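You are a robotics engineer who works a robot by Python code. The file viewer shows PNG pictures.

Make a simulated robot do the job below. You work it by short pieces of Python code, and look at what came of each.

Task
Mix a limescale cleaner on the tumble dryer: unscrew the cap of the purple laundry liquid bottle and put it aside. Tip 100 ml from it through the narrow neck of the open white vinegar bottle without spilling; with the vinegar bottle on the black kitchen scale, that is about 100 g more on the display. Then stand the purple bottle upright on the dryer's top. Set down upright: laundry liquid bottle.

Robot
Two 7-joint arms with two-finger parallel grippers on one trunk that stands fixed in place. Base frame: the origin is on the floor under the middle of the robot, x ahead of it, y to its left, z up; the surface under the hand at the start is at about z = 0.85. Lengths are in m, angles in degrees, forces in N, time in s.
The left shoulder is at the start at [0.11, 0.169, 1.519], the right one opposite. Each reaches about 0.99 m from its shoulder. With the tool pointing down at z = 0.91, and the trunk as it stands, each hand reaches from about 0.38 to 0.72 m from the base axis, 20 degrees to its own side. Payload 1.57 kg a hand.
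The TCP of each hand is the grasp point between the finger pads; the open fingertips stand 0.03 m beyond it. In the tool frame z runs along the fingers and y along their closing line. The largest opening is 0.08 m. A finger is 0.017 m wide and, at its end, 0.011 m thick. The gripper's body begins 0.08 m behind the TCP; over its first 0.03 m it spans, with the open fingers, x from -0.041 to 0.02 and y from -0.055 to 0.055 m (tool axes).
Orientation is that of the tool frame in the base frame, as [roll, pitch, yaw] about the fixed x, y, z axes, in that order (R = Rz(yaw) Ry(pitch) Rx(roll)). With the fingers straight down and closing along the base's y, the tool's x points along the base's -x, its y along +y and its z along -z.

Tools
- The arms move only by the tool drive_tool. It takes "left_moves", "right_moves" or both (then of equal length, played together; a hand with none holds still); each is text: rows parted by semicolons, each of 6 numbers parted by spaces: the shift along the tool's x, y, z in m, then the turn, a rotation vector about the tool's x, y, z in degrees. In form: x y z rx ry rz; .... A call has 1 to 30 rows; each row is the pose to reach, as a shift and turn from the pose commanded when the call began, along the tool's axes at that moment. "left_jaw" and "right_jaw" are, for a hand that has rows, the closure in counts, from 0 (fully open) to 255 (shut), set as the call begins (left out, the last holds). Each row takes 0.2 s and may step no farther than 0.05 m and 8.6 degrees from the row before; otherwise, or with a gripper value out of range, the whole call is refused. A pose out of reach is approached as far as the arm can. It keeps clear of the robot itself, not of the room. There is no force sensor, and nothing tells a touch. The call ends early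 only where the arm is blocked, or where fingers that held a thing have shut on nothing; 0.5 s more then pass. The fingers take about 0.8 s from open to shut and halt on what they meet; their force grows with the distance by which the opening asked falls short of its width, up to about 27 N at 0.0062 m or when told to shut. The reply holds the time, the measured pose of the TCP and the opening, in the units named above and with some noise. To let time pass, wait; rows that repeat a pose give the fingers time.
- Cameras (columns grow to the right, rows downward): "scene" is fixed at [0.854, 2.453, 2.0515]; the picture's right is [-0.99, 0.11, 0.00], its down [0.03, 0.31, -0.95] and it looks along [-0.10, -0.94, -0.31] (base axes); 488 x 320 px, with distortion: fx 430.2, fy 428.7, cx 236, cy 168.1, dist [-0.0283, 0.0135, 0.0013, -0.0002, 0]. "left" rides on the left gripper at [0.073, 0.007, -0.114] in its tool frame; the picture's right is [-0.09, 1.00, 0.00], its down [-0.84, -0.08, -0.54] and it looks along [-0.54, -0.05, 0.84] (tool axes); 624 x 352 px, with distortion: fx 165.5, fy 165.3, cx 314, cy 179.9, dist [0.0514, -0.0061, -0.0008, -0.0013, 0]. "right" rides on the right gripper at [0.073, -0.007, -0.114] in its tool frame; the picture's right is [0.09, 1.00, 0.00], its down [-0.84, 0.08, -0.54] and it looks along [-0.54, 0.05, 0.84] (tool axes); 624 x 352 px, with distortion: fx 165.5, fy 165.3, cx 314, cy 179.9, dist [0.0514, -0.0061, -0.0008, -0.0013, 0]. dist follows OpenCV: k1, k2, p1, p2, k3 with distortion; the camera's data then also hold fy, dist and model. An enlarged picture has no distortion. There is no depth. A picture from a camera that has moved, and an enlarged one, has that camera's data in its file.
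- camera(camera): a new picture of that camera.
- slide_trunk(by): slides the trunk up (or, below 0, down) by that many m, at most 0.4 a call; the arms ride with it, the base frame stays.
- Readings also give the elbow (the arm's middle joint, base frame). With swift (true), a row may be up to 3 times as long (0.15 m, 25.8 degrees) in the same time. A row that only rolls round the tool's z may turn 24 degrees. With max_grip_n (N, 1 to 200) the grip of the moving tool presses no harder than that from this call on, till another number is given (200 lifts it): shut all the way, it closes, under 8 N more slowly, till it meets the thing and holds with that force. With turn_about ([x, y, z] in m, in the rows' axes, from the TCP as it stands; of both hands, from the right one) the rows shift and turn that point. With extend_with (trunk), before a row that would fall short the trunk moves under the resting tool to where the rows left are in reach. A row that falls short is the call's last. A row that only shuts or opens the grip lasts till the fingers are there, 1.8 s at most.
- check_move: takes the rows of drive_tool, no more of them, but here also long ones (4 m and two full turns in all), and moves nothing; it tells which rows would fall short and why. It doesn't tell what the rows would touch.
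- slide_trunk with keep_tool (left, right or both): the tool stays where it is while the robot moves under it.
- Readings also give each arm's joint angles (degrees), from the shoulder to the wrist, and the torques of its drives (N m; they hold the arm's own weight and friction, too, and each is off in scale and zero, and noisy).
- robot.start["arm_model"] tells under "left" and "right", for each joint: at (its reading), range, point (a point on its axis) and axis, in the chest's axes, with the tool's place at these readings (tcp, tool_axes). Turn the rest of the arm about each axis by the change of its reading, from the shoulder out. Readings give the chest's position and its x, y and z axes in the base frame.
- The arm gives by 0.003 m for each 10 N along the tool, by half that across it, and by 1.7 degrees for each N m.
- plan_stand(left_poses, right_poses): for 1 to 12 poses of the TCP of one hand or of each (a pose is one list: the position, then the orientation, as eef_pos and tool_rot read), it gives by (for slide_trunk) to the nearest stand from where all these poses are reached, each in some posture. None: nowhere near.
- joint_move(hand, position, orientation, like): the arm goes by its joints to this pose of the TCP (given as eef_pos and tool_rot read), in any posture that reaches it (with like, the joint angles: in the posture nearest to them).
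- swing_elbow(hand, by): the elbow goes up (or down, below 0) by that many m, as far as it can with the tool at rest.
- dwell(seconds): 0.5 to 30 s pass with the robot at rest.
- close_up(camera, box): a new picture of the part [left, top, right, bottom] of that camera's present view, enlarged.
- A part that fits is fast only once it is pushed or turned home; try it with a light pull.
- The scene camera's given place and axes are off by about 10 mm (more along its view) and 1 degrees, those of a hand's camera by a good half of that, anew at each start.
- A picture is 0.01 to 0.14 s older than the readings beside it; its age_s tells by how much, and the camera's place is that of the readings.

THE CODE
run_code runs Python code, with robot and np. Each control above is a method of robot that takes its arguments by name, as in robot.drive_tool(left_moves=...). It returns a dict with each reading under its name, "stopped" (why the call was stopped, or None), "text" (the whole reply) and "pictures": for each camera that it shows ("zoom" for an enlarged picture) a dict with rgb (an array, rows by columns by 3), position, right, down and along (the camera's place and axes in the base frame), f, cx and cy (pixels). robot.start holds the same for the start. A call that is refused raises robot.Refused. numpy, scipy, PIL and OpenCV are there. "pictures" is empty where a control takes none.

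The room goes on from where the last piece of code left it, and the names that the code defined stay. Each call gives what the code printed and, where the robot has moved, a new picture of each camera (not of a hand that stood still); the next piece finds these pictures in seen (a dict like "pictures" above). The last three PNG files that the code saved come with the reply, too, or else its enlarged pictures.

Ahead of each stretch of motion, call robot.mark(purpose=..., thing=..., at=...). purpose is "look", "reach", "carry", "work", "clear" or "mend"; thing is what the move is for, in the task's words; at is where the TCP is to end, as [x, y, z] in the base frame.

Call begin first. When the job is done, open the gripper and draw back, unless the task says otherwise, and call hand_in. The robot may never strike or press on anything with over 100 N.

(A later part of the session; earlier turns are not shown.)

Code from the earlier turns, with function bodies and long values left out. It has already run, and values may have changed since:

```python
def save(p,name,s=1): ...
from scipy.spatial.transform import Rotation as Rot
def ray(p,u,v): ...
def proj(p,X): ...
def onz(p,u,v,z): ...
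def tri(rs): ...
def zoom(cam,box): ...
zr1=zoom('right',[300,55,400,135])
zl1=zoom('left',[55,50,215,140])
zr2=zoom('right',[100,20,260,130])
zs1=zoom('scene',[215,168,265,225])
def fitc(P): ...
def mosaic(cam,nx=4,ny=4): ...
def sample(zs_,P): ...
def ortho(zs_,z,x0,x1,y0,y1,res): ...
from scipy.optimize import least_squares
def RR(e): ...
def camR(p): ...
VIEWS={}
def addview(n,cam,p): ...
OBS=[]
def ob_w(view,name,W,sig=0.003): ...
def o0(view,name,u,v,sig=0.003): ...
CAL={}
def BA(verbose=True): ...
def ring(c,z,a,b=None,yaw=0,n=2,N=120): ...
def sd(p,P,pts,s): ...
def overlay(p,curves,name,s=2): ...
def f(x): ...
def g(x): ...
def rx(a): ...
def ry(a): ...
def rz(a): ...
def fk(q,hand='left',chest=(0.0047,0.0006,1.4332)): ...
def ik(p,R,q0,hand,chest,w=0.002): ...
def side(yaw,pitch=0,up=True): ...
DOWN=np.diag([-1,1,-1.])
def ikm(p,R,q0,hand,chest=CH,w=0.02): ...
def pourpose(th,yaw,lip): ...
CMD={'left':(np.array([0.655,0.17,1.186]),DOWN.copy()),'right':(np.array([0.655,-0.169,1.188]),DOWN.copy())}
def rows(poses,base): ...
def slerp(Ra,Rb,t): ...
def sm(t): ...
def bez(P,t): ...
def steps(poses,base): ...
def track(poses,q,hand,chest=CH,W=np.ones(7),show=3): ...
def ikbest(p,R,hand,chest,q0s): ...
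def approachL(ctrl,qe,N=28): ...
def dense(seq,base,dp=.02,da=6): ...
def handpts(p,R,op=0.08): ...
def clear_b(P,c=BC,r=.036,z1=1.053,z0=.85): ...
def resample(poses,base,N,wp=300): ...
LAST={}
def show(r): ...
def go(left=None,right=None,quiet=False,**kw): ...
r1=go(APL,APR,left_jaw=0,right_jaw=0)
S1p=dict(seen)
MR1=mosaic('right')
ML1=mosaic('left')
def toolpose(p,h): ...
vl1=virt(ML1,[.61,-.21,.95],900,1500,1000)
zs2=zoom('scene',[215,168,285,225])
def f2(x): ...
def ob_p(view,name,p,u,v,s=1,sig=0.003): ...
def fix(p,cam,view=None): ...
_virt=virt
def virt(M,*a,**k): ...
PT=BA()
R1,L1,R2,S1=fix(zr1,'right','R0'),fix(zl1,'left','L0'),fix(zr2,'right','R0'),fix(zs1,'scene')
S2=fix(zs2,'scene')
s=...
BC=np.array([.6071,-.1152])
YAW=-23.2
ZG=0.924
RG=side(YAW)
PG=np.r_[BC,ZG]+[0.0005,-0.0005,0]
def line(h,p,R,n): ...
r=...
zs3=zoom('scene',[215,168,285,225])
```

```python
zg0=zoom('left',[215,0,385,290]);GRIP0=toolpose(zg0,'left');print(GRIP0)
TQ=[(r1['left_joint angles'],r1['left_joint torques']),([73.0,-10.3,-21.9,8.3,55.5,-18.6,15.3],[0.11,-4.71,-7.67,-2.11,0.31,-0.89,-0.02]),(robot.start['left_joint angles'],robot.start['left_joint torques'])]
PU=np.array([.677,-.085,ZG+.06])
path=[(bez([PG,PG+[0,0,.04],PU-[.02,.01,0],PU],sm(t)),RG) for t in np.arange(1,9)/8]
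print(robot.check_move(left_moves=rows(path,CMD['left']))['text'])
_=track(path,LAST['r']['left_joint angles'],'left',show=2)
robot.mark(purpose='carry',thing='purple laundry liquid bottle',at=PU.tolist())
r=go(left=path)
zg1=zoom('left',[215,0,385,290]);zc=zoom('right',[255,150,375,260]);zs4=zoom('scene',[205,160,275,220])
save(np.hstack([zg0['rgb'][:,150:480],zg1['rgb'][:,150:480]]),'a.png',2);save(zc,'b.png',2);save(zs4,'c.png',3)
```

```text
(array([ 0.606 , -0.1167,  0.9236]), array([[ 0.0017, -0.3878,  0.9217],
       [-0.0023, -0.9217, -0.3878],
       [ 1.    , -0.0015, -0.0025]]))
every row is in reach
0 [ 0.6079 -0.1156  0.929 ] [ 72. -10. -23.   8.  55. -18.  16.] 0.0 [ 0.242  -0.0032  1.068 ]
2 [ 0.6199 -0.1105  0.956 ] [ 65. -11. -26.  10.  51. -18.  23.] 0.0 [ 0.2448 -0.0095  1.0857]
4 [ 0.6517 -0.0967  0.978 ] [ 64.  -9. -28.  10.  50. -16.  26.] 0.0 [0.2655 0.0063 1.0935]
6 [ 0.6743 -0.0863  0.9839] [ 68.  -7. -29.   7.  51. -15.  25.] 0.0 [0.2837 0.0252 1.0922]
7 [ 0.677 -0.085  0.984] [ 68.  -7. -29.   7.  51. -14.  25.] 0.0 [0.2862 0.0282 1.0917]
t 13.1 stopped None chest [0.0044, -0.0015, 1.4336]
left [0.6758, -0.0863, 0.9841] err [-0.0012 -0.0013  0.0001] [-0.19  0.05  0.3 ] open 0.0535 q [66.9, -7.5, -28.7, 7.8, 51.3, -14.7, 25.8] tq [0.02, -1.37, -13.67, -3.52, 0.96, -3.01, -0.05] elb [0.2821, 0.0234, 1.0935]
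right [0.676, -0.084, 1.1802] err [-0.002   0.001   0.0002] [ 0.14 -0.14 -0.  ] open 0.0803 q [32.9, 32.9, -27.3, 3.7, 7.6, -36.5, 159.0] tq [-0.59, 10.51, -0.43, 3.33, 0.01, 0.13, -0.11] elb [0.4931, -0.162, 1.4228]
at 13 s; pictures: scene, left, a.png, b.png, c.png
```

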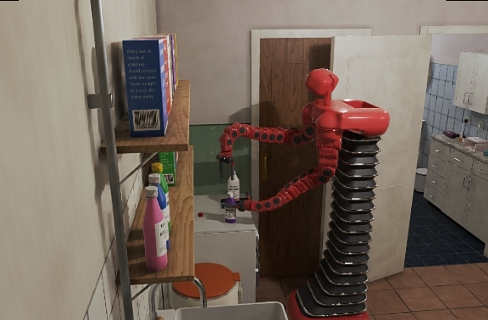

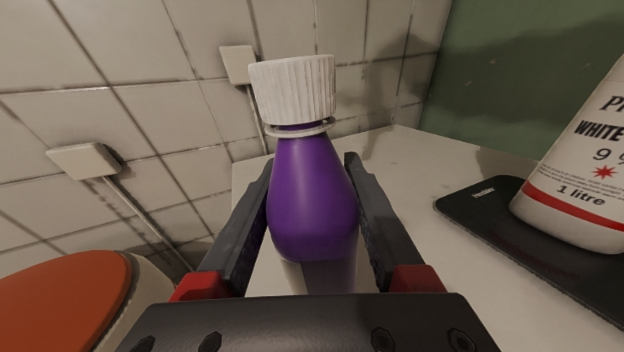

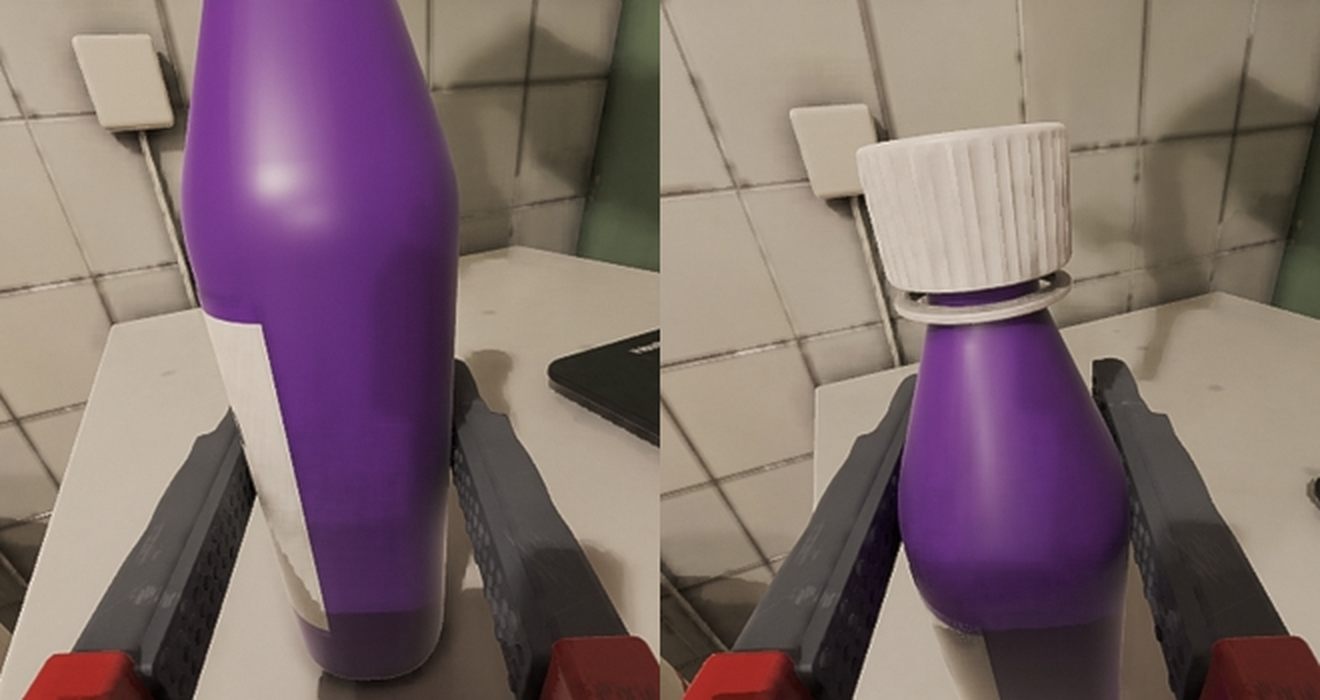

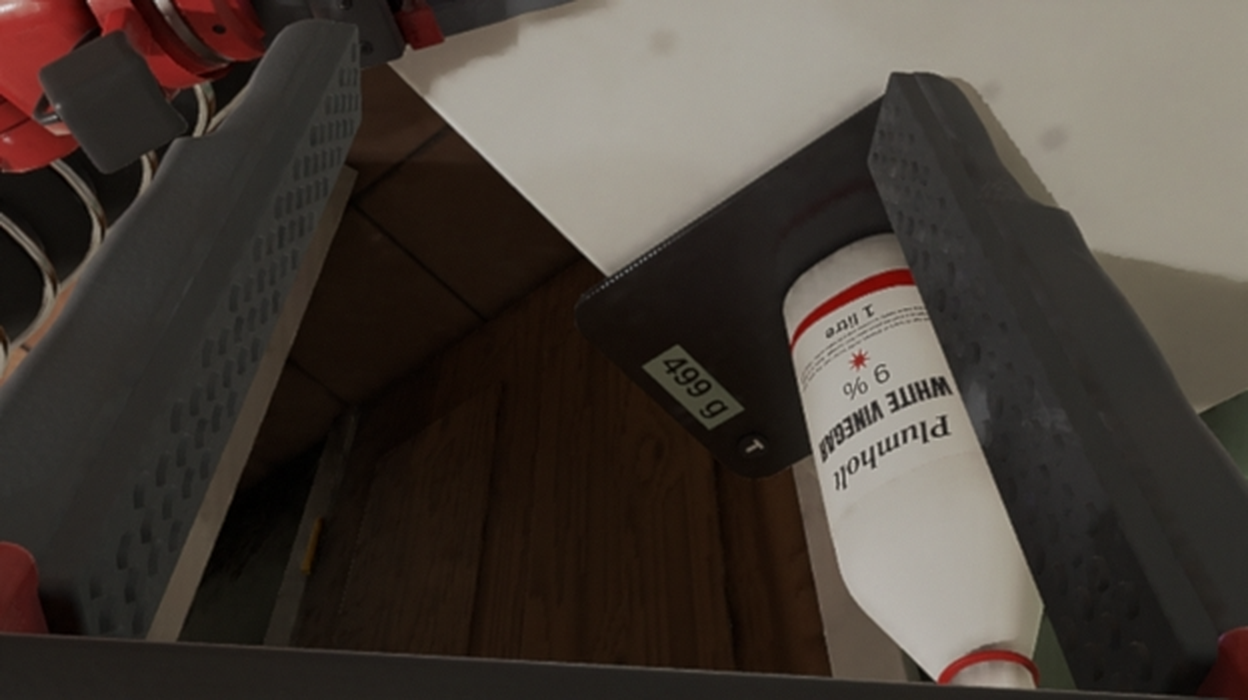

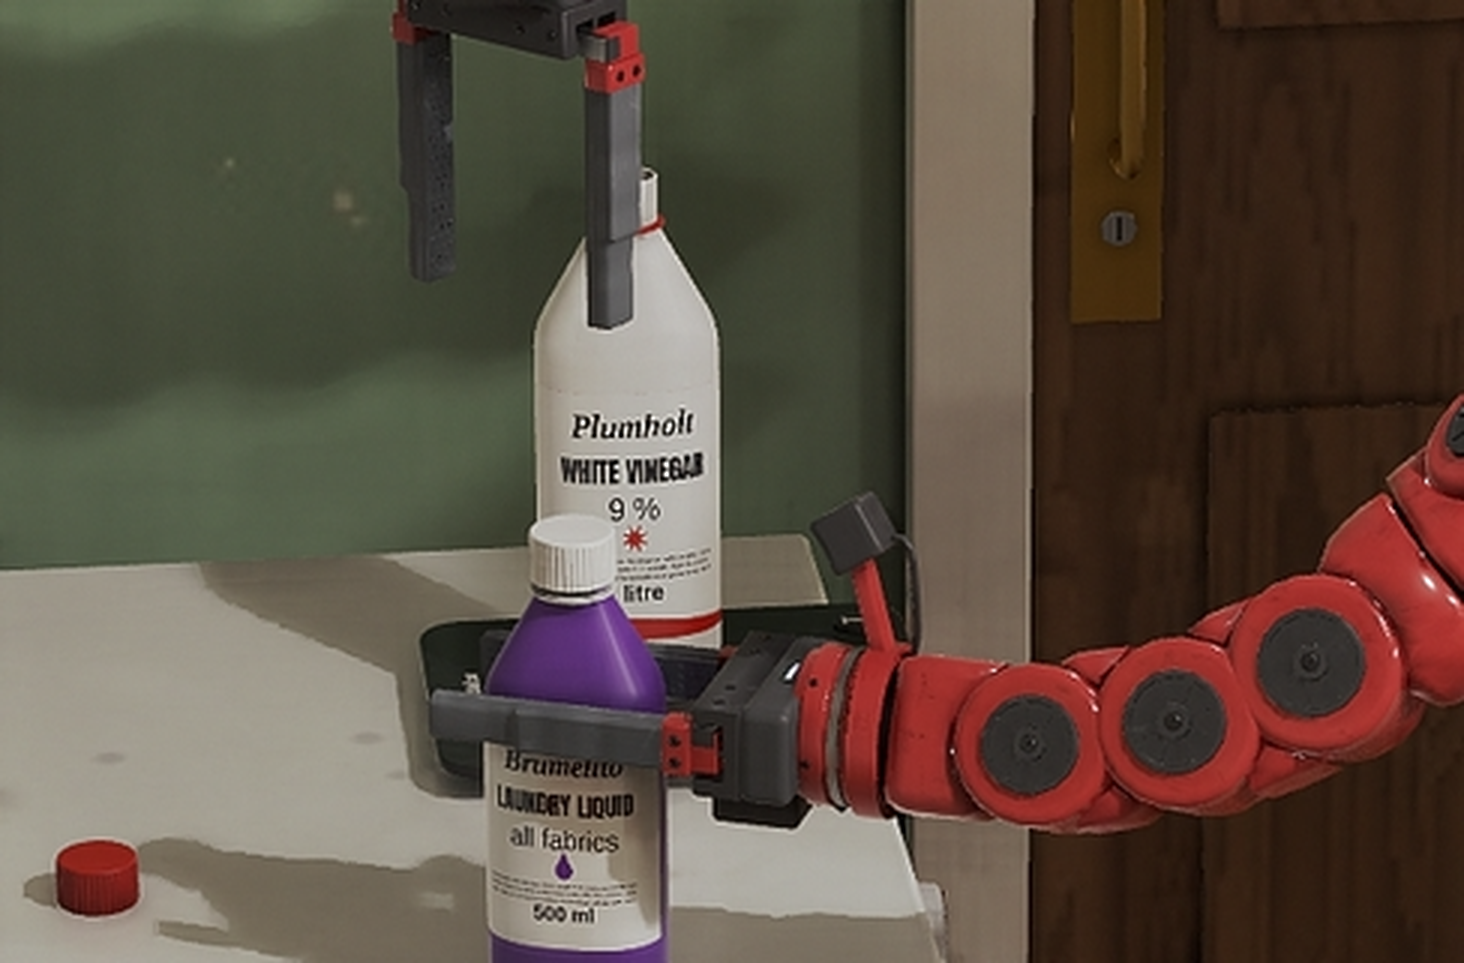

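```python
print(r['text'])
zs5=zoom('scene',[200,180,270,235]);zc=zoom('right',[250,70,390,180]);save(zs5,'a.png',3);save(zc,'b.png',2)
def jac(q,hand='left'):
    q=np.array(q,float);p0=fk(q,hand)[0]
    return np.stack([(fk(q+1e-3*e,hand)[0]-p0)/np.radians(1e-3) for e in np.eye(7)],1)
for q,t in TQ+[([72.9,-10.2,-21.9,8.3,55.5,-18.6,15.3],[0.0,-5.41,-10.35,-3.74,0.68,-2.61,-0.03]),(r['left_joint angles'],r['left_joint torques'])]: print(jac(q)[2],t)
```

```text
clock: 13.1
left_eef_pos: [0.6758, -0.0863, 0.9841]
left_tool_rot: [80.1, -89.8, 77.0]
left_opening: 0.0535
left_joint angles: [66.9, -7.5, -28.7, 7.8, 51.3, -14.7, 25.8]
left_joint torques: [0.02, -1.37, -13.67, -3.52, 0.96, -3.01, -0.05]
left_elbow: [0.2821, 0.0234, 1.0935]
right_eef_pos: [0.676, -0.084, 1.1802]
right_tool_rot: [-180.0, -0.2, 45.0]
right_opening: 0.0803
right_joint angles: [32.9, 32.9, -27.3, 3.7, 7.6, -36.5, 159.0]
right_joint torques: [-0.59, 10.51, -0.43, 3.33, 0.01, 0.13, -0.11]
right_elbow: [0.4931, -0.162, 1.4228]
left joints allow a turn about the tool's z of: [200.0, -150.0]
trunk travel left (down, up): [-0.832, 0.058]
chest position: [0.0044, -0.0015, 1.4336]
chest axes: [[1.0, 0.0, -0.0033], [0.0, 1.0, 0.0006], [0.0033, -0.0006, 1.0]]
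[ 0.     -0.0503 -0.6211 -0.3619  0.1493 -0.6647  0.    ] [0.01, -4.2, -4.91, -1.12, 1.14, -0.75, 0.02]
[ 0.     -0.3417 -0.9357 -0.6356  0.0605 -0.7723  0.    ] [0.11, -4.71, -7.67, -2.11, 0.31, -0.89, -0.02]
[ 0.      0.9071  0.0722  1.1031 -0.0001  0.1294  0.    ] [0.46, 11.53, 0.65, 3.83, -0.06, 0.02, -0.03]
[ 0.     -0.335  -0.9386 -0.627   0.0616 -0.7711  0.    ] [0.0, -5.41, -10.35, -3.74, 0.68, -2.61, -0.03]
[ 0.     -0.0122 -1.1167 -0.4758  0.0833 -0.7278  0.    ] [0.02, -1.37, -13.67, -3.52, 0.96, -3.01, -0.05]
at 13 s; pictures: a.png, b.png
```

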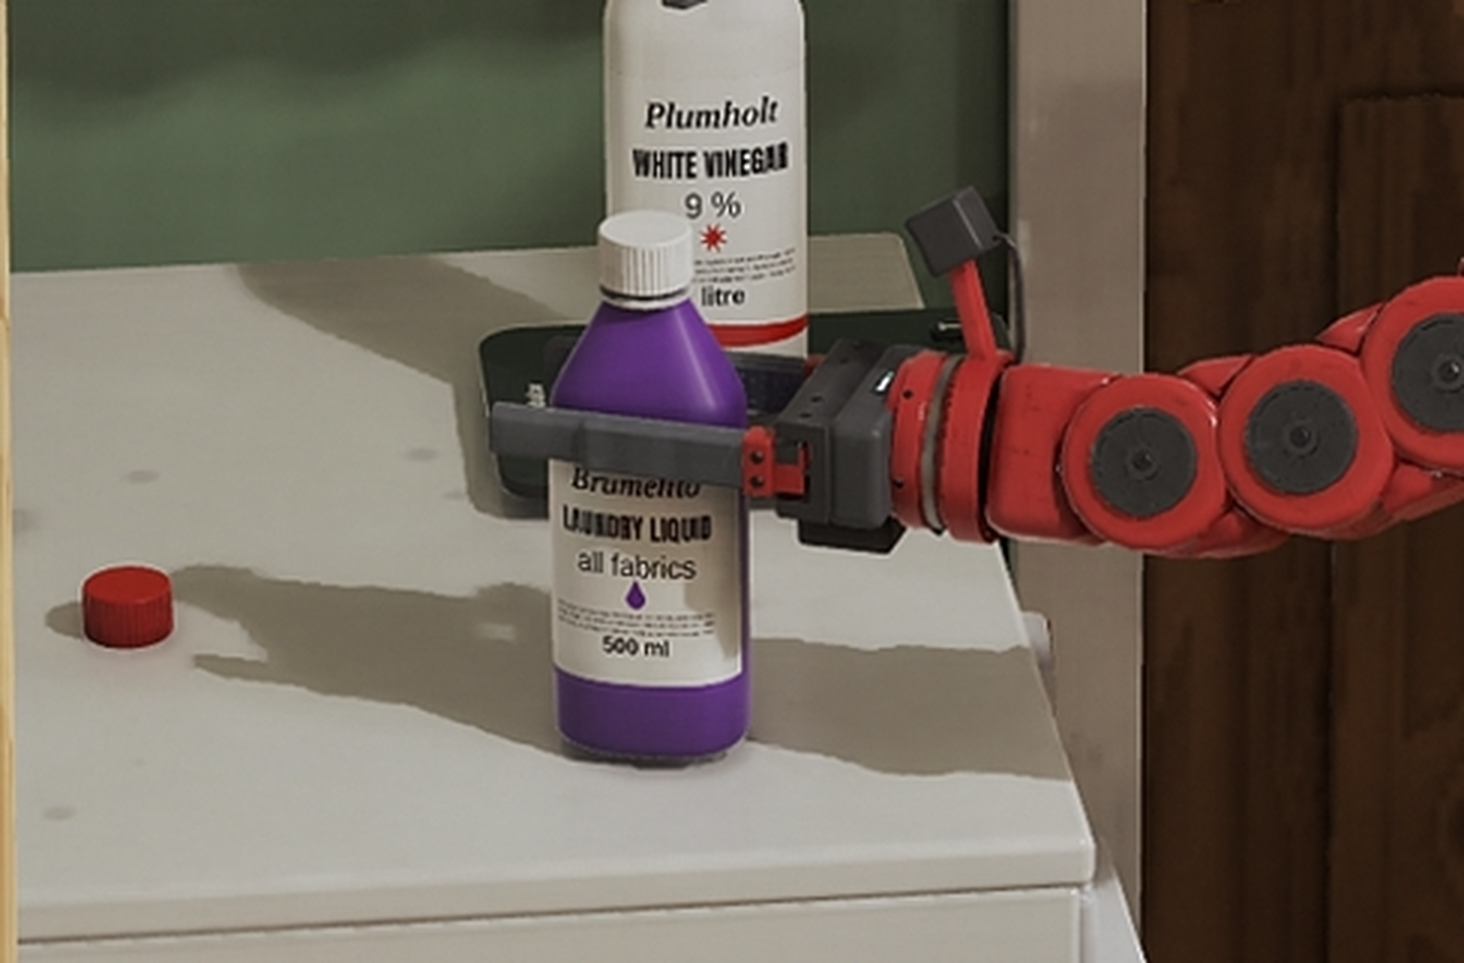

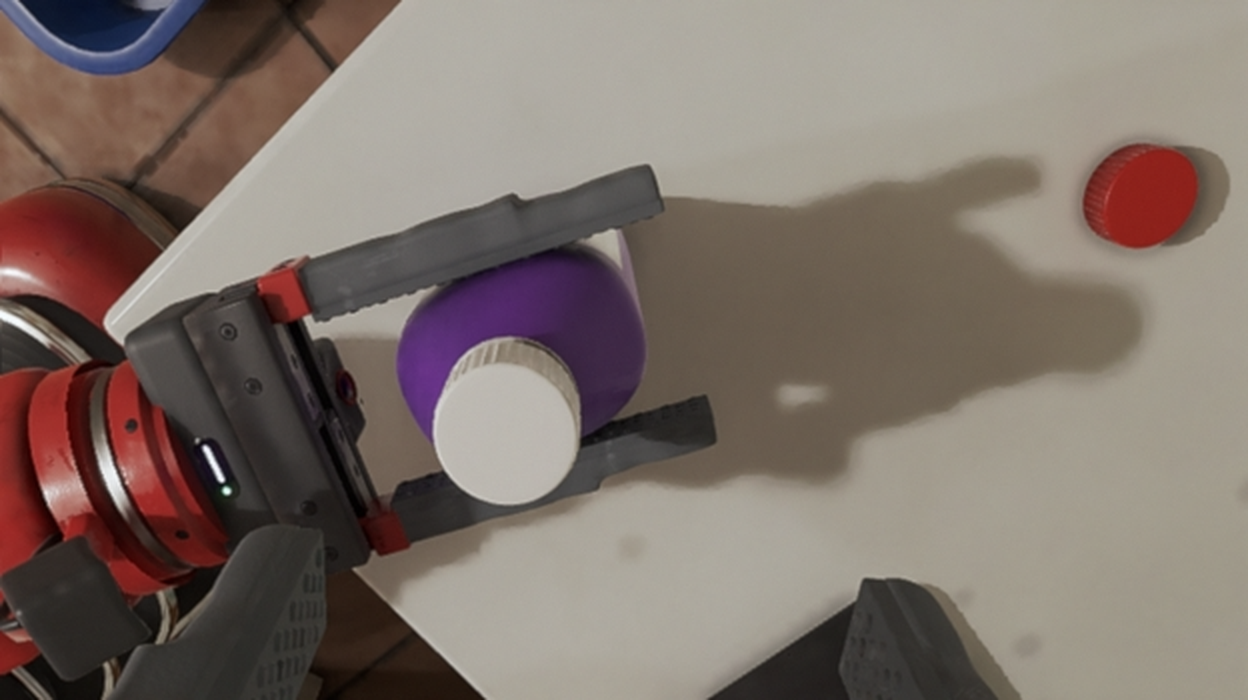

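```python
def capfit(items,x0):
    def fr(x):
        a=np.array([x[3],x[4],1.]);a/=np.linalg.norm(a);u=np.cross([0,1,0],a);u/=np.linalg.norm(u);v=np.cross(a,u);t=np.linspace(0,2*np.pi,120)[:,None]
        c=np.cos(t)*u+np.sin(t)*v
        P=np.r_[x[:3]+(x[5]-.0008)*c,x[:3]-.0008*a+x[5]*c,x[:3]-x[6]*a+x[5]*c]
        return np.r_[np.concatenate([sd(p,P,pts,s) for p,pts,s in items]),(x[5]-.0172)/.0003,(x[6]-.02)/.001,x[3]/.03,x[4]/.03]
    s=least_squares(lambda y:fr(y*1e-3+x0),np.ones(7),diff_step=None,jac=lambda y:np.stack([(fr((y+.1*e)*1e-3+x0)-fr((y-.1*e)*1e-3+x0))/.2 for e in np.eye(7)],1))
    return s.x*1e-3+x0,s.fun.round(1)
print(capfit([(fix(zc,'right'),[(433,430),(450,478),(505,505),(560,480),(581,415),(560,360),(510,338),(460,365)],2),
 (fix(zg1,'left'),[(u-360,v) for u,v in [(858,152),(900,135),(960,125),(1055,122),(1069,180),(1071,255),(889,282),(873,220),(980,290)]],2),
 (fix(zs5,'scene'),[(598,240),(600,275),(691,240),(692,275),(645,211),(646,296)],3)],np.array([.658,-.078,1.054,0,0,.0172,.02])))
print(capfit([(R1,[(543,400),(575,480),(670,521),(750,475),(783,390),(755,315),(650,275),(580,310)],2),(L1,[(137,385),(150,352),(195,337),(310,324),(330,549),(250,520),(170,455),(450,522),(479,480)],2),(S2,[(478,400),(479,435),(566,400),(567,435),(521,374),(522,453)],3)],np.array([.607,-.115,1.051,0,0,.0172,.02])))
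r=robot.dwell(seconds=1.5);show(r)
zg2=zoom('left',[215,0,385,290]);save(np.hstack([zg1['rgb'][:,150:480],zg2['rgb'][:,150:480]]),'a.png',2)
```

```text
(array([ 0.659 , -0.0773,  1.0559,  0.0444,  0.0047,  0.0168,  0.0202]), array([-2.5, -2.1, -0.2,  3.8, -1.1, -2.9, -3.9,  1.4,  1.5, -0.7, -1.3,  0.4, -0.6,  0.4,  2. ,  2.2,  1.3,  1. ,  0.7, -0.9,  0.1,  2.9, -1.7, -1.3,  0.2,
        1.5,  0.2]))
(array([ 0.6072, -0.1154,  1.0508,  0.0107,  0.0253,  0.0171,  0.0186]), array([-0.4, -0.8,  1.4, -0.1, -1.8,  0.1, -0.2, -0.9, -2.1,  0.4,  1.8,  2. , -0.6,  2.4,  0.7, -2.6,  0.6,  2.3,  2.6, -0.7, -1.2,  0.8, -0.5, -0.5, -1.4,
        0.4,  0.8]))
t 14.6 stopped None chest [0.0043, -0.0015, 1.4336]
left [0.6761, -0.086, 0.984] err [-0.0009 -0.001   0.    ] [-0.1   0.02  0.3 ] open 0.0535 q [67.1, -7.5, -28.7, 7.7, 51.3, -14.7, 25.7] tq [0.57, -1.77, -13.67, -3.76, 1.01, -3.18, -0.04] elb [0.2799, 0.0241, 1.092]
right [0.676, -0.084, 1.1802] err [-0.002   0.001   0.0002] [ 0.14 -0.14 -0.  ] open 0.0803 q [32.9, 32.9, -27.3, 3.7, 7.6, -36.5, 159.0] tq [-0.69, 10.44, -0.25, 3.33, 0.02, 0.11, -0.09] elb [0.4931, -0.162, 1.4228]
at 15 s; pictures: scene, a.png
```

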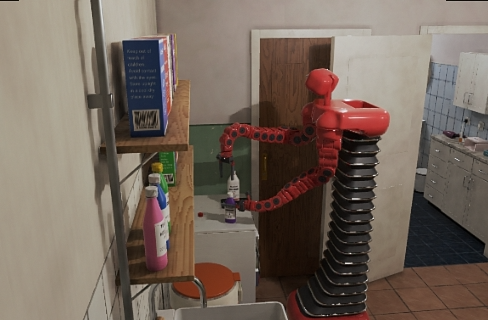

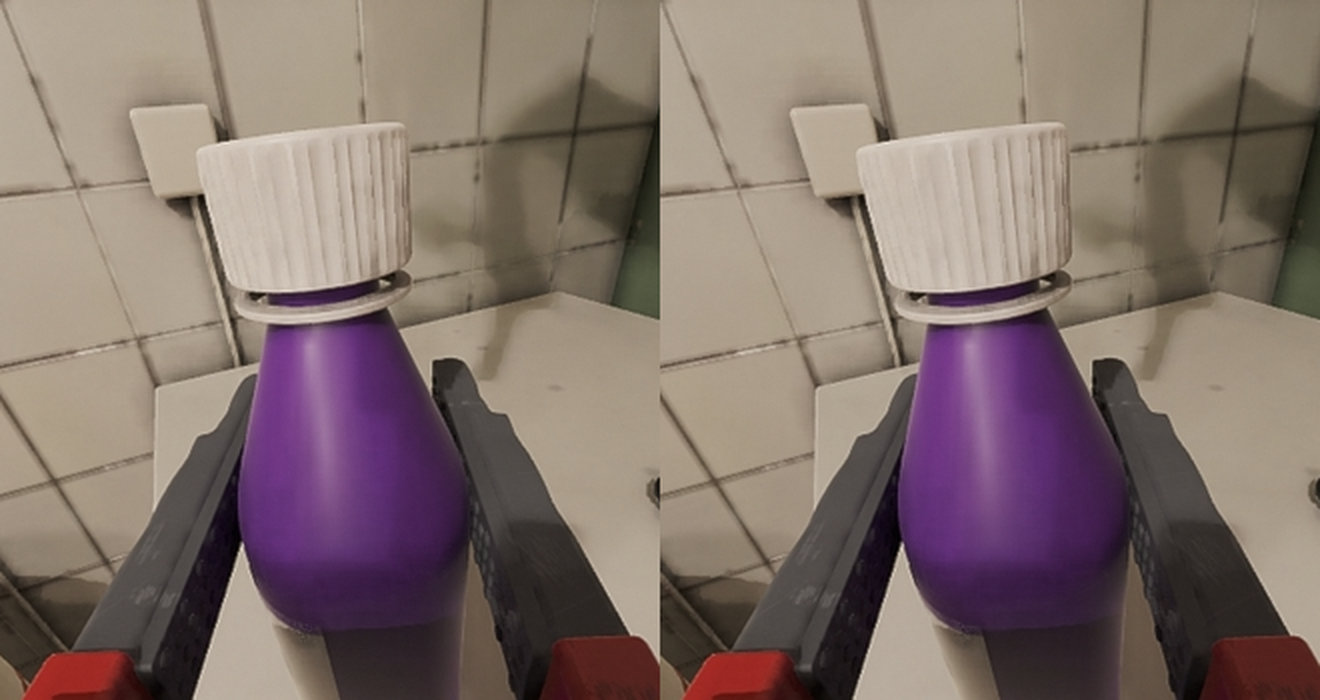

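```python
zt=RG[:,2]
PG2=PU-0.027*zt;PG2[2]=0.9665
robot.mark(purpose='mend',thing='purple laundry liquid bottle',at=PG2.tolist())
r=go(left=line('left',PU-[0,0,.005],RG,2))
r=go(left=[CMD['left']],left_jaw=45)
r=go(left=line('left',PG2,RG,3))
zo=zoom('left',[215,0,385,290])
r=go(left=[CMD['left']],left_jaw=255,max_grip_n=200)
zg0=zoom('left',[215,0,385,290]);GRIP0=toolpose(zg0,'left');print(GRIP0)
save(np.hstack([zo['rgb'][:,150:480],zg0['rgb'][:,150:480]]),'a.png',2)
zs5=zoom('scene',[200,180,270,235]);zc=zoom('right',[250,70,390,180]);save(zs5,'c.png',2);save(zc,'b.png',2)
```

```text
t 15.5 stopped None chest [0.0039, -0.0015, 1.4337]
left [0.6761, -0.0847, 0.981] err [-0.0009  0.0003  0.002 ] [-0.  -0.   0.4] open 0.0535 q [68.9, -7.4, -28.2, 7.2, 52.0, -14.7, 24.0] tq [0.18, -2.31, -9.79, -0.65, 0.76, -0.87, 0.04] elb [0.2831, 0.0259, 1.0945]
right [0.6757, -0.084, 1.1804] err [-0.0023  0.001   0.0004] [ 0.14 -0.14 -0.  ] open 0.0803 q [32.9, 32.9, -27.3, 3.7, 7.6, -36.5, 159.0] tq [-0.76, 10.35, 0.05, 3.46, -0.02, 0.05, -0.11] elb [0.4931, -0.162, 1.4228]
t 16.2 stopped None chest [0.0038, -0.0015, 1.4336]
left [0.6761, -0.0848, 0.9785] err [-0.0009  0.0002 -0.0005] [-0.02  0.1   0.4 ] open 0.0663 q [69.3, -7.4, -28.0, 7.1, 52.2, -14.7, 23.6] tq [0.49, -2.13, -9.87, -1.36, 0.63, -0.78, -0.08] elb [0.2847, 0.0287, 1.0919]
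right [0.6765, -0.0849, 1.1812] err [-0.0015  0.0001  0.0012] [ 0.14 -0.14  0.1 ] open 0.0803 q [32.8, 33.0, -27.3, 3.7, 7.6, -36.5, 159.0] tq [-0.43, 10.66, -0.1, 3.43, -0.02, 0.09, -0.11] elb [0.4933, -0.163, 1.423]
t 17.3 stopped None chest [0.0037, -0.0014, 1.4336]
left [0.6512, -0.074, 0.9657] err [-0.001   0.0004 -0.0008] [0.07 0.19 0.2 ] open 0.0663 q [63.8, -8.3, -27.5, 10.3, 50.1, -16.8, 29.8] tq [0.5, -1.29, -8.76, -1.26, 0.88, -0.75, 0.0] elb [0.2645, 0.0192, 1.0848]
right [0.6766, -0.0849, 1.1812] err [-0.0014  0.0001  0.0012] [ 0.14 -0.14 -0.  ] open 0.0803 q [32.7, 33.0, -27.2, 3.7, 7.6, -36.4, 158.9] tq [-0.77, 10.46, -0.54, 3.43, 0.0, 0.03, -0.1] elb [0.4911, -0.1607, 1.4224]
t 18.5 stopped None chest [0.0034, -0.0017, 1.4336]
left [0.6525, -0.0752, 0.967] err [ 0.0003 -0.0008  0.0005] [0.14 0.15 0.  ] open 0.0532 q [63.7, -8.3, -27.6, 10.3, 50.0, -16.7, 29.8] tq [0.69, 0.63, -7.85, 2.19, 0.75, 0.92, 0.03] elb [0.2606, 0.0174, 1.0845]
right [0.6763, -0.0852, 1.1813] err [-0.0017 -0.0002  0.0013] [ 0.14 -0.14 -0.  ] open 0.0803 q [32.7, 33.0, -27.2, 3.6, 7.6, -36.4, 158.9] tq [-0.76, 10.66, -0.22, 3.73, 0.01, 0.16, -0.11] elb [0.4911, -0.1607, 1.4224]
(array([ 0.6531, -0.0735,  0.968 ]), array([[ 0.0008, -0.3928,  0.9196],
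       [-0.0039, -0.9196, -0.3928],
       [ 1.    , -0.0032, -0.0023]]))
at 19 s; pictures: scene, left, a.png, c.png, b.png
```

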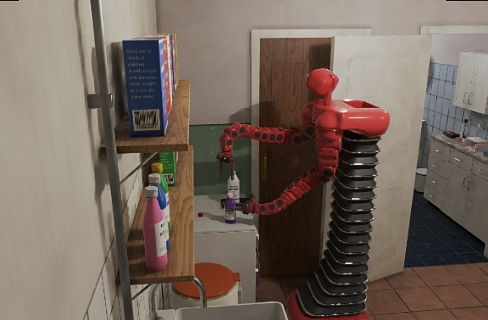

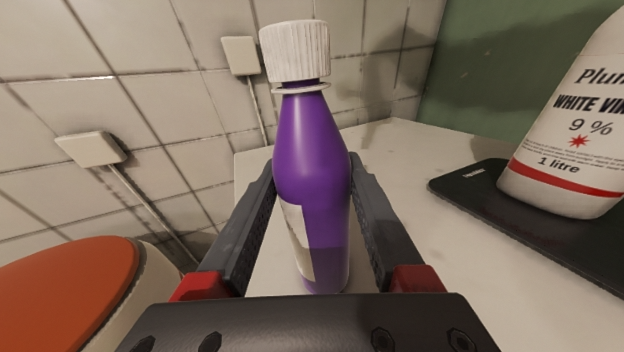

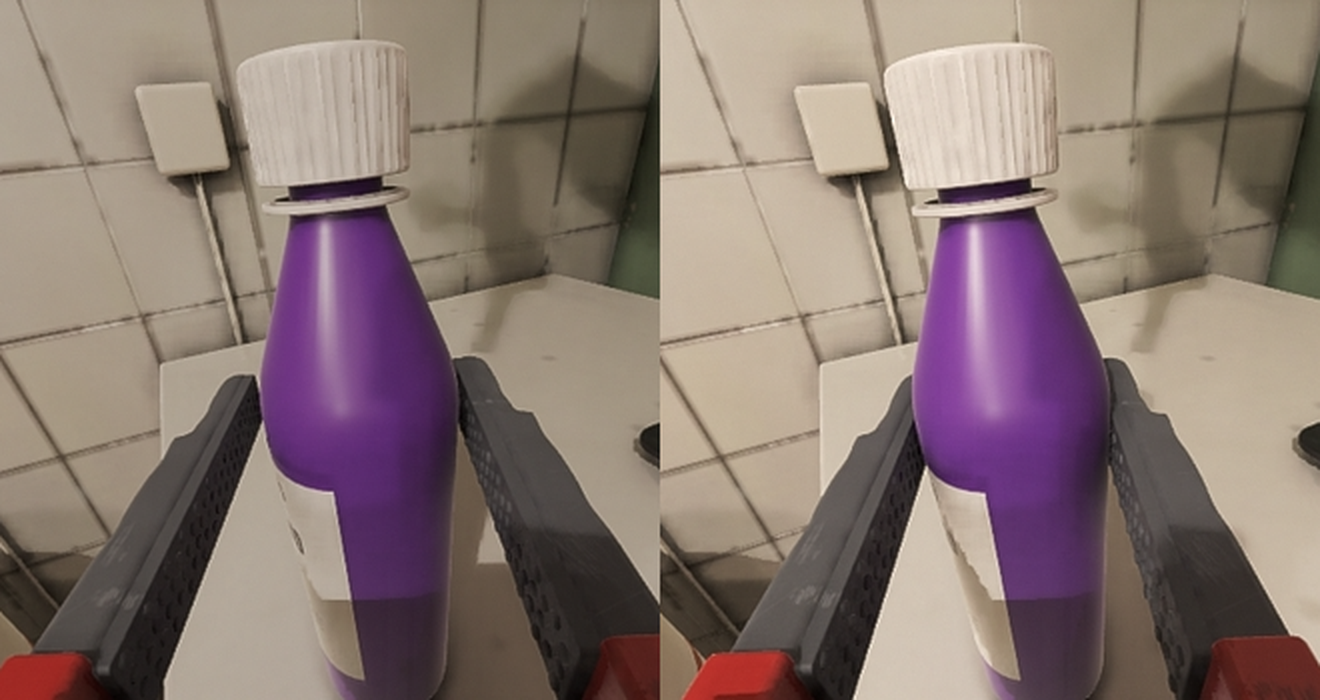

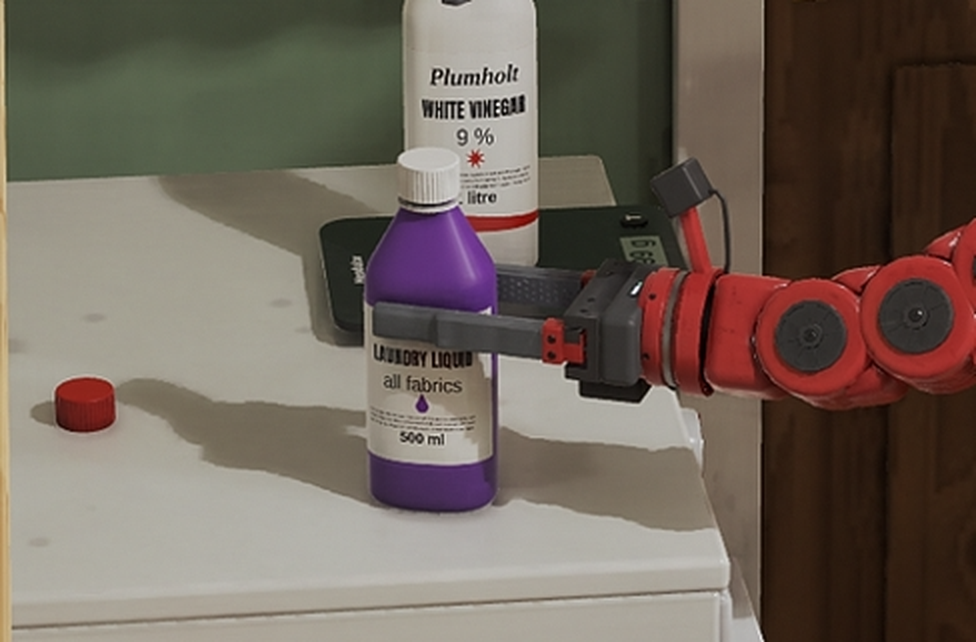

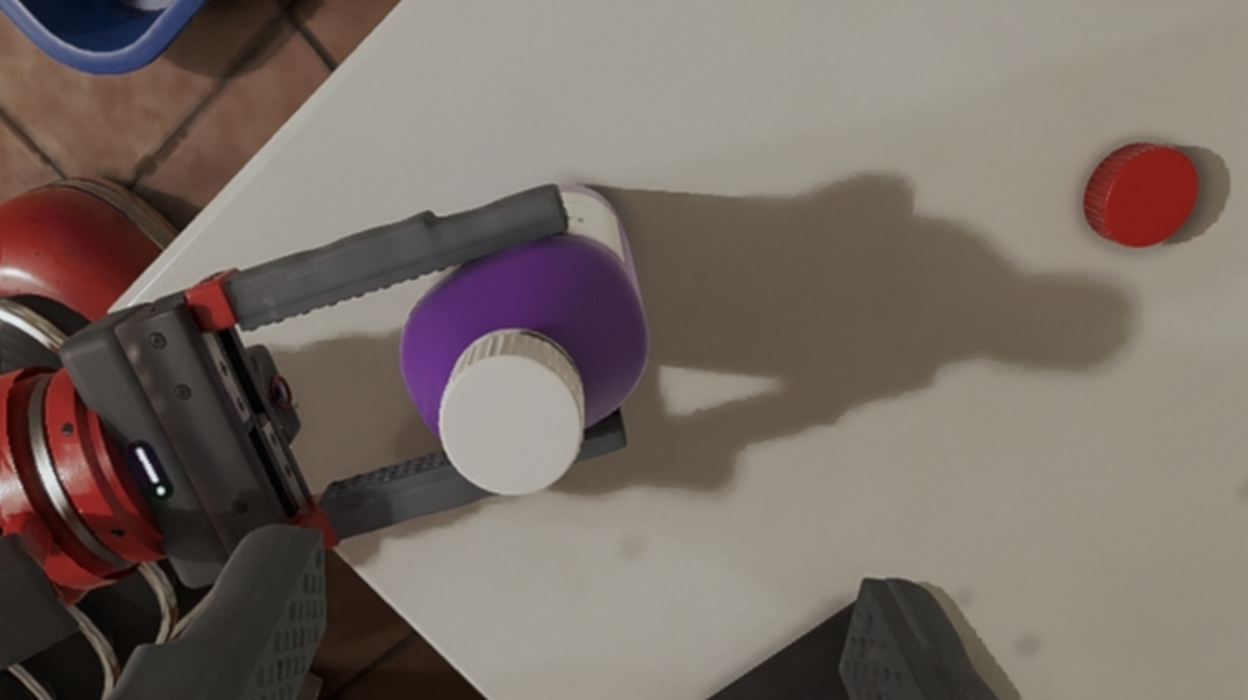

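```python
PU2=np.array([.678,-.085,1.0115])-0.008*zt
path=[(bez([PG2,PG2+[0,0,.03],PU2],sm(t)),RG) for t in np.arange(1,8)/7]
robot.mark(purpose='carry',thing='purple laundry liquid bottle',at=PU2.tolist())
r=go(left=path,left_jaw=255)
zg1=zoom('left',[215,0,385,290]);save(np.hstack([zg0['rgb'][:,150:480],zg1['rgb'][:,150:480]]),'a.png',2)
zs5=zoom('scene',[200,165,270,220]);zc=zoom('right',[270,100,370,180]);save(zs5,'c.png',3);save(zc,'b.png',2)
```

```text
t 20.4 stopped None chest [0.0043, -0.0016, 1.4336]
left [0.6715, -0.0811, 1.011] err [ 0.0009  0.0007 -0.0005] [-0.17  0.1   0.1 ] open 0.0532 q [56.6, -8.1, -32.0, 11.6, 44.4, -15.1, 36.2] tq [-0.08, 2.81, -13.4, -2.4, 1.41, -2.97, 0.0] elb [0.2708, 0.0091, 1.1099]
right [0.6767, -0.0852, 1.1811] err [-0.0013 -0.0002  0.0011] [ 0.14 -0.14 -0.  ] open 0.0803 q [32.9, 32.9, -27.3, 3.7, 7.6, -36.5, 159.0] tq [-0.81, 10.39, -0.15, 3.43, 0.02, 0.12, -0.09] elb [0.4935, -0.1634, 1.4223]
at 20 s; pictures: scene, left, a.png, c.png, b.png
```

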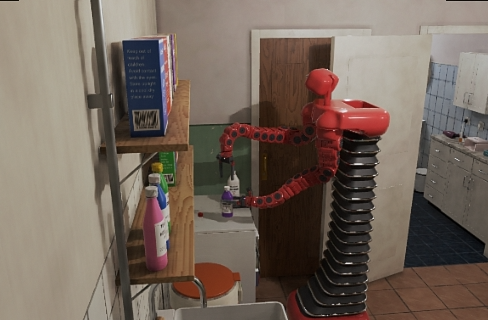

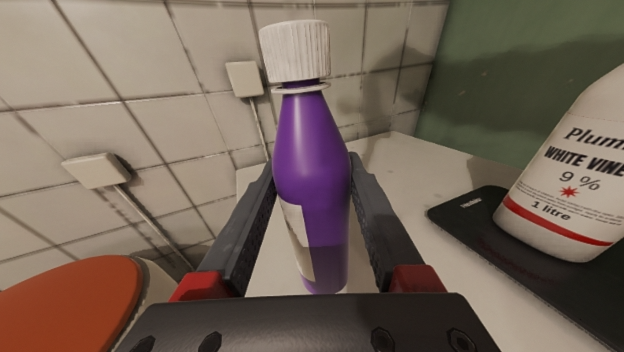

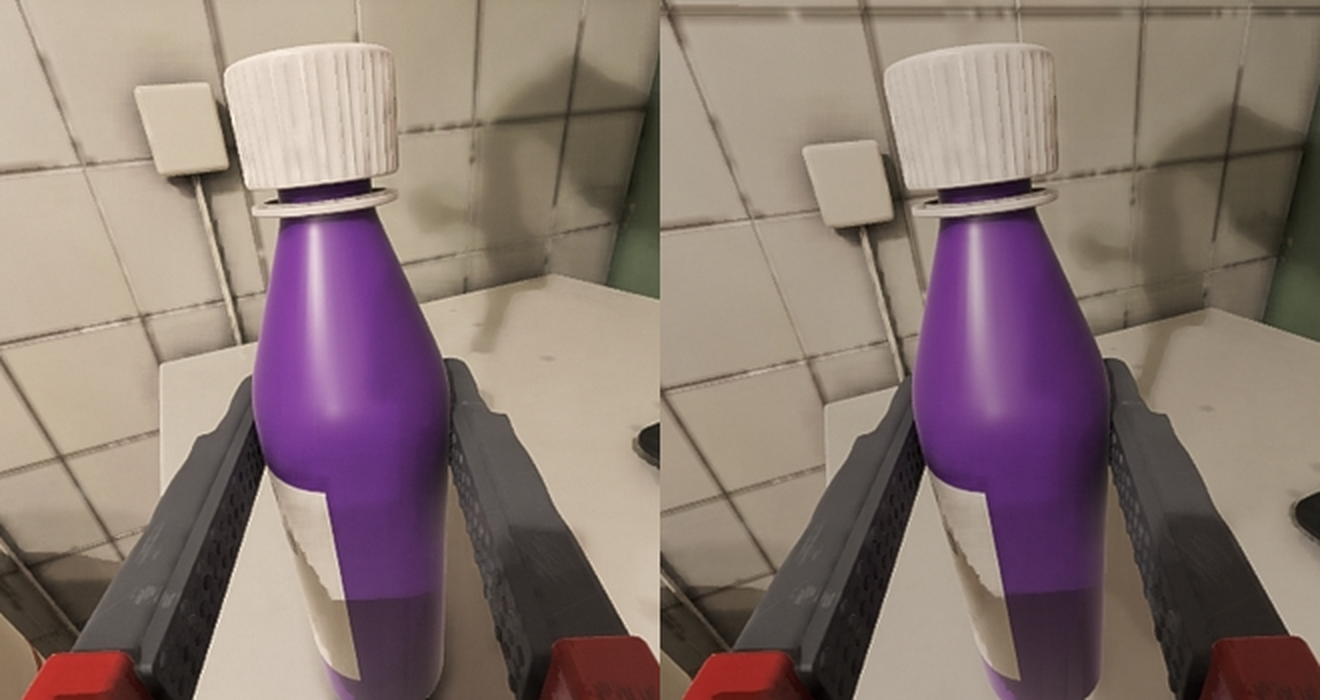

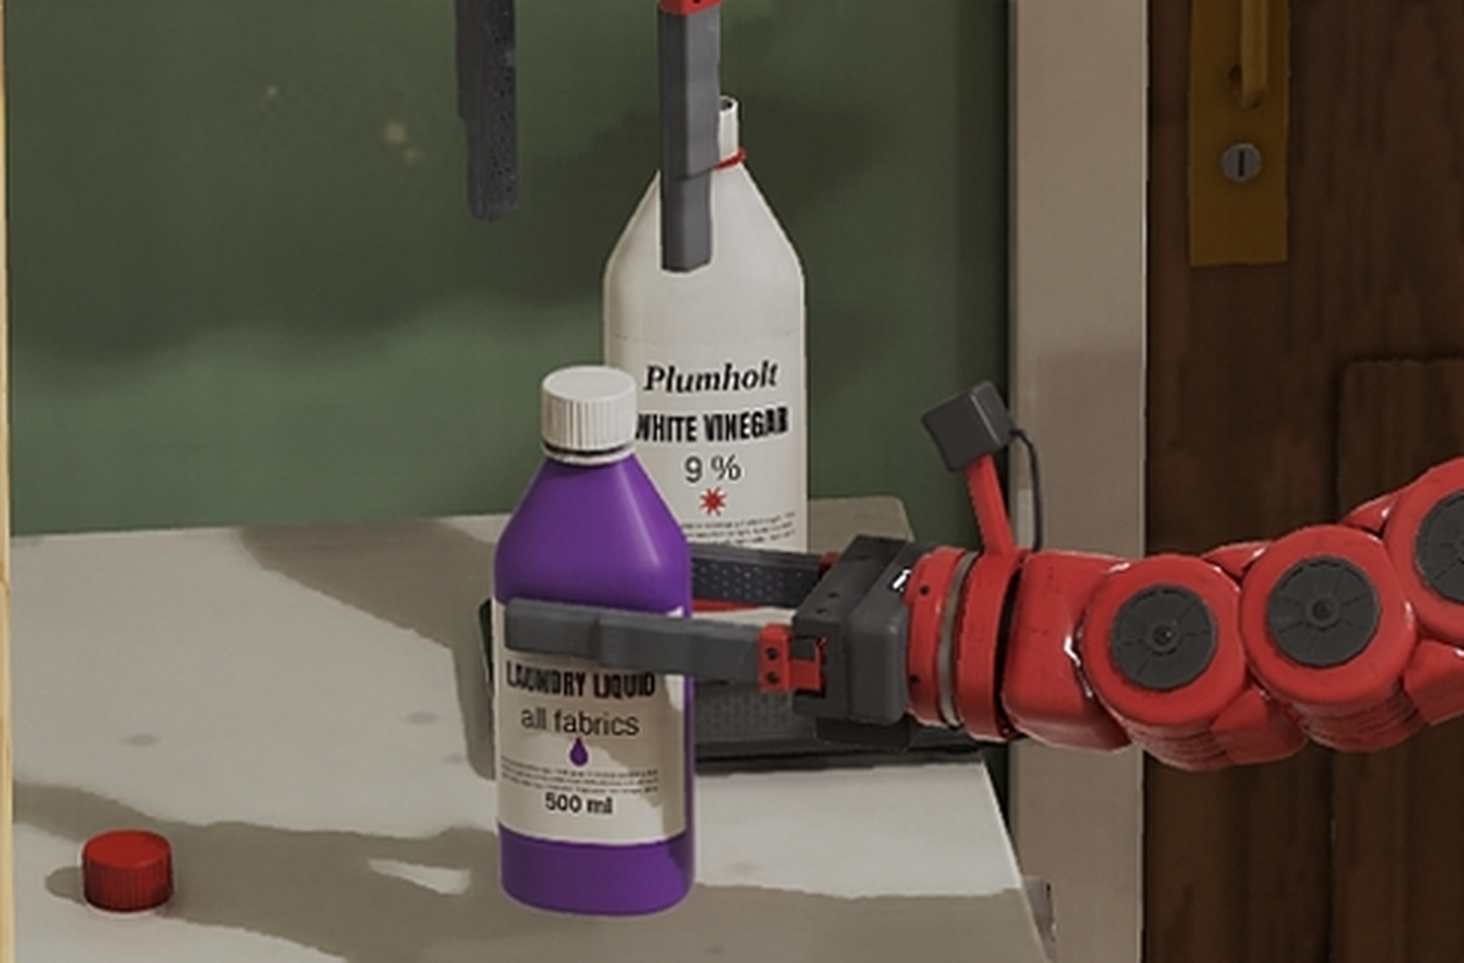

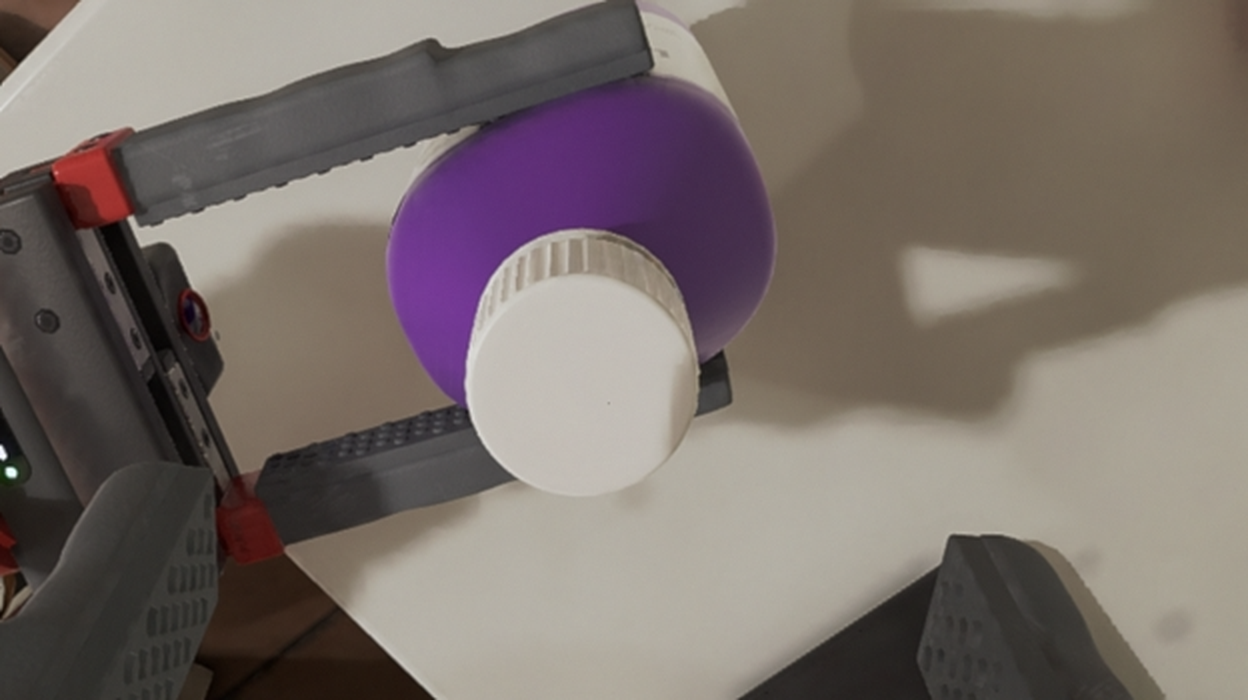

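```python
x,fun=capfit([(fix(zc,'right'),[(465,385),(492,456),(580,496),(665,461),(700,378),(672,280),(582,229),(495,275)],2),
 (fix(zg1,'left'),[(u-360,v) for u,v in [(885,72),(920,53),(970,45),(1030,44),(1056,80),(1058,165),(906,184),(895,130),(980,184)]],2),
 (fix(zs5,'scene'),[(542,395),(543,430),(635,395),(636,430),(588,366),(589,451)],3)],np.array([.678,-.085,1.095,0,0,.0172,.02]))
print(x,fun);print(toolpose(zc,'right')[0],toolpose(zg1,'left')[0]);CAPTOP=x[:3]
assert np.linalg.norm(CAPTOP-[.679,-.085,1.094])<.004
PC=CAPTOP+[0.001,0,0.03-0.0175]
RC=ry(0.6)@DOWN@rz(135)
robot.mark(purpose='reach',thing='cap of the purple laundry liquid bottle',at=PC.tolist())
r=go(right=line('right',PC,RC,6),right_jaw=80)
za=zoom('left',[225,0,375,110]);zc=zoom('right',[255,140,375,230]);save(za,'a.png',2);save(zc,'b.png',2)
```

```text
[ 0.6779 -0.0847  1.096   0.016  -0.0017  0.017   0.0201] [ 0.2 -0.6 -0.7  0.9  0.7 -0.7 -3.3  1.8  0.  -0.3  0.3 -0.6 -0.7  0.4  1.1  1.3  1.6  1.3  1.  -0.3 -0.2  1.9 -2.3 -0.8  0.1  0.5 -0.1]
[ 0.6762 -0.0849  1.1801] [ 0.6701 -0.0821  1.0123]
t 22.1 stopped None chest [0.0056, -0.0, 1.434]
left [0.6716, -0.0806, 1.011] err [ 0.001   0.0012 -0.0005] [-0.08  0.06  0.1 ] open 0.0532 q [56.7, -8.3, -32.2, 11.8, 43.6, -15.2, 36.4] tq [0.39, 2.01, -13.2, -3.12, 1.58, -2.95, -0.05] elb [0.2703, 0.0085, 1.1132]
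right [0.6778, -0.0838, 1.1083] err [-0.0011  0.0009 -0.0002] [ 0.21 -0.11 -0.1 ] open 0.0549 q [31.9, 32.6, -27.2, -0.1, 6.7, -31.5, 157.7] tq [-0.2, 10.39, -0.31, 3.01, 0.06, -0.01, -0.08] elb [0.4968, -0.1584, 1.3953]
at 22 s; pictures: scene, right, a.png, b.png
```

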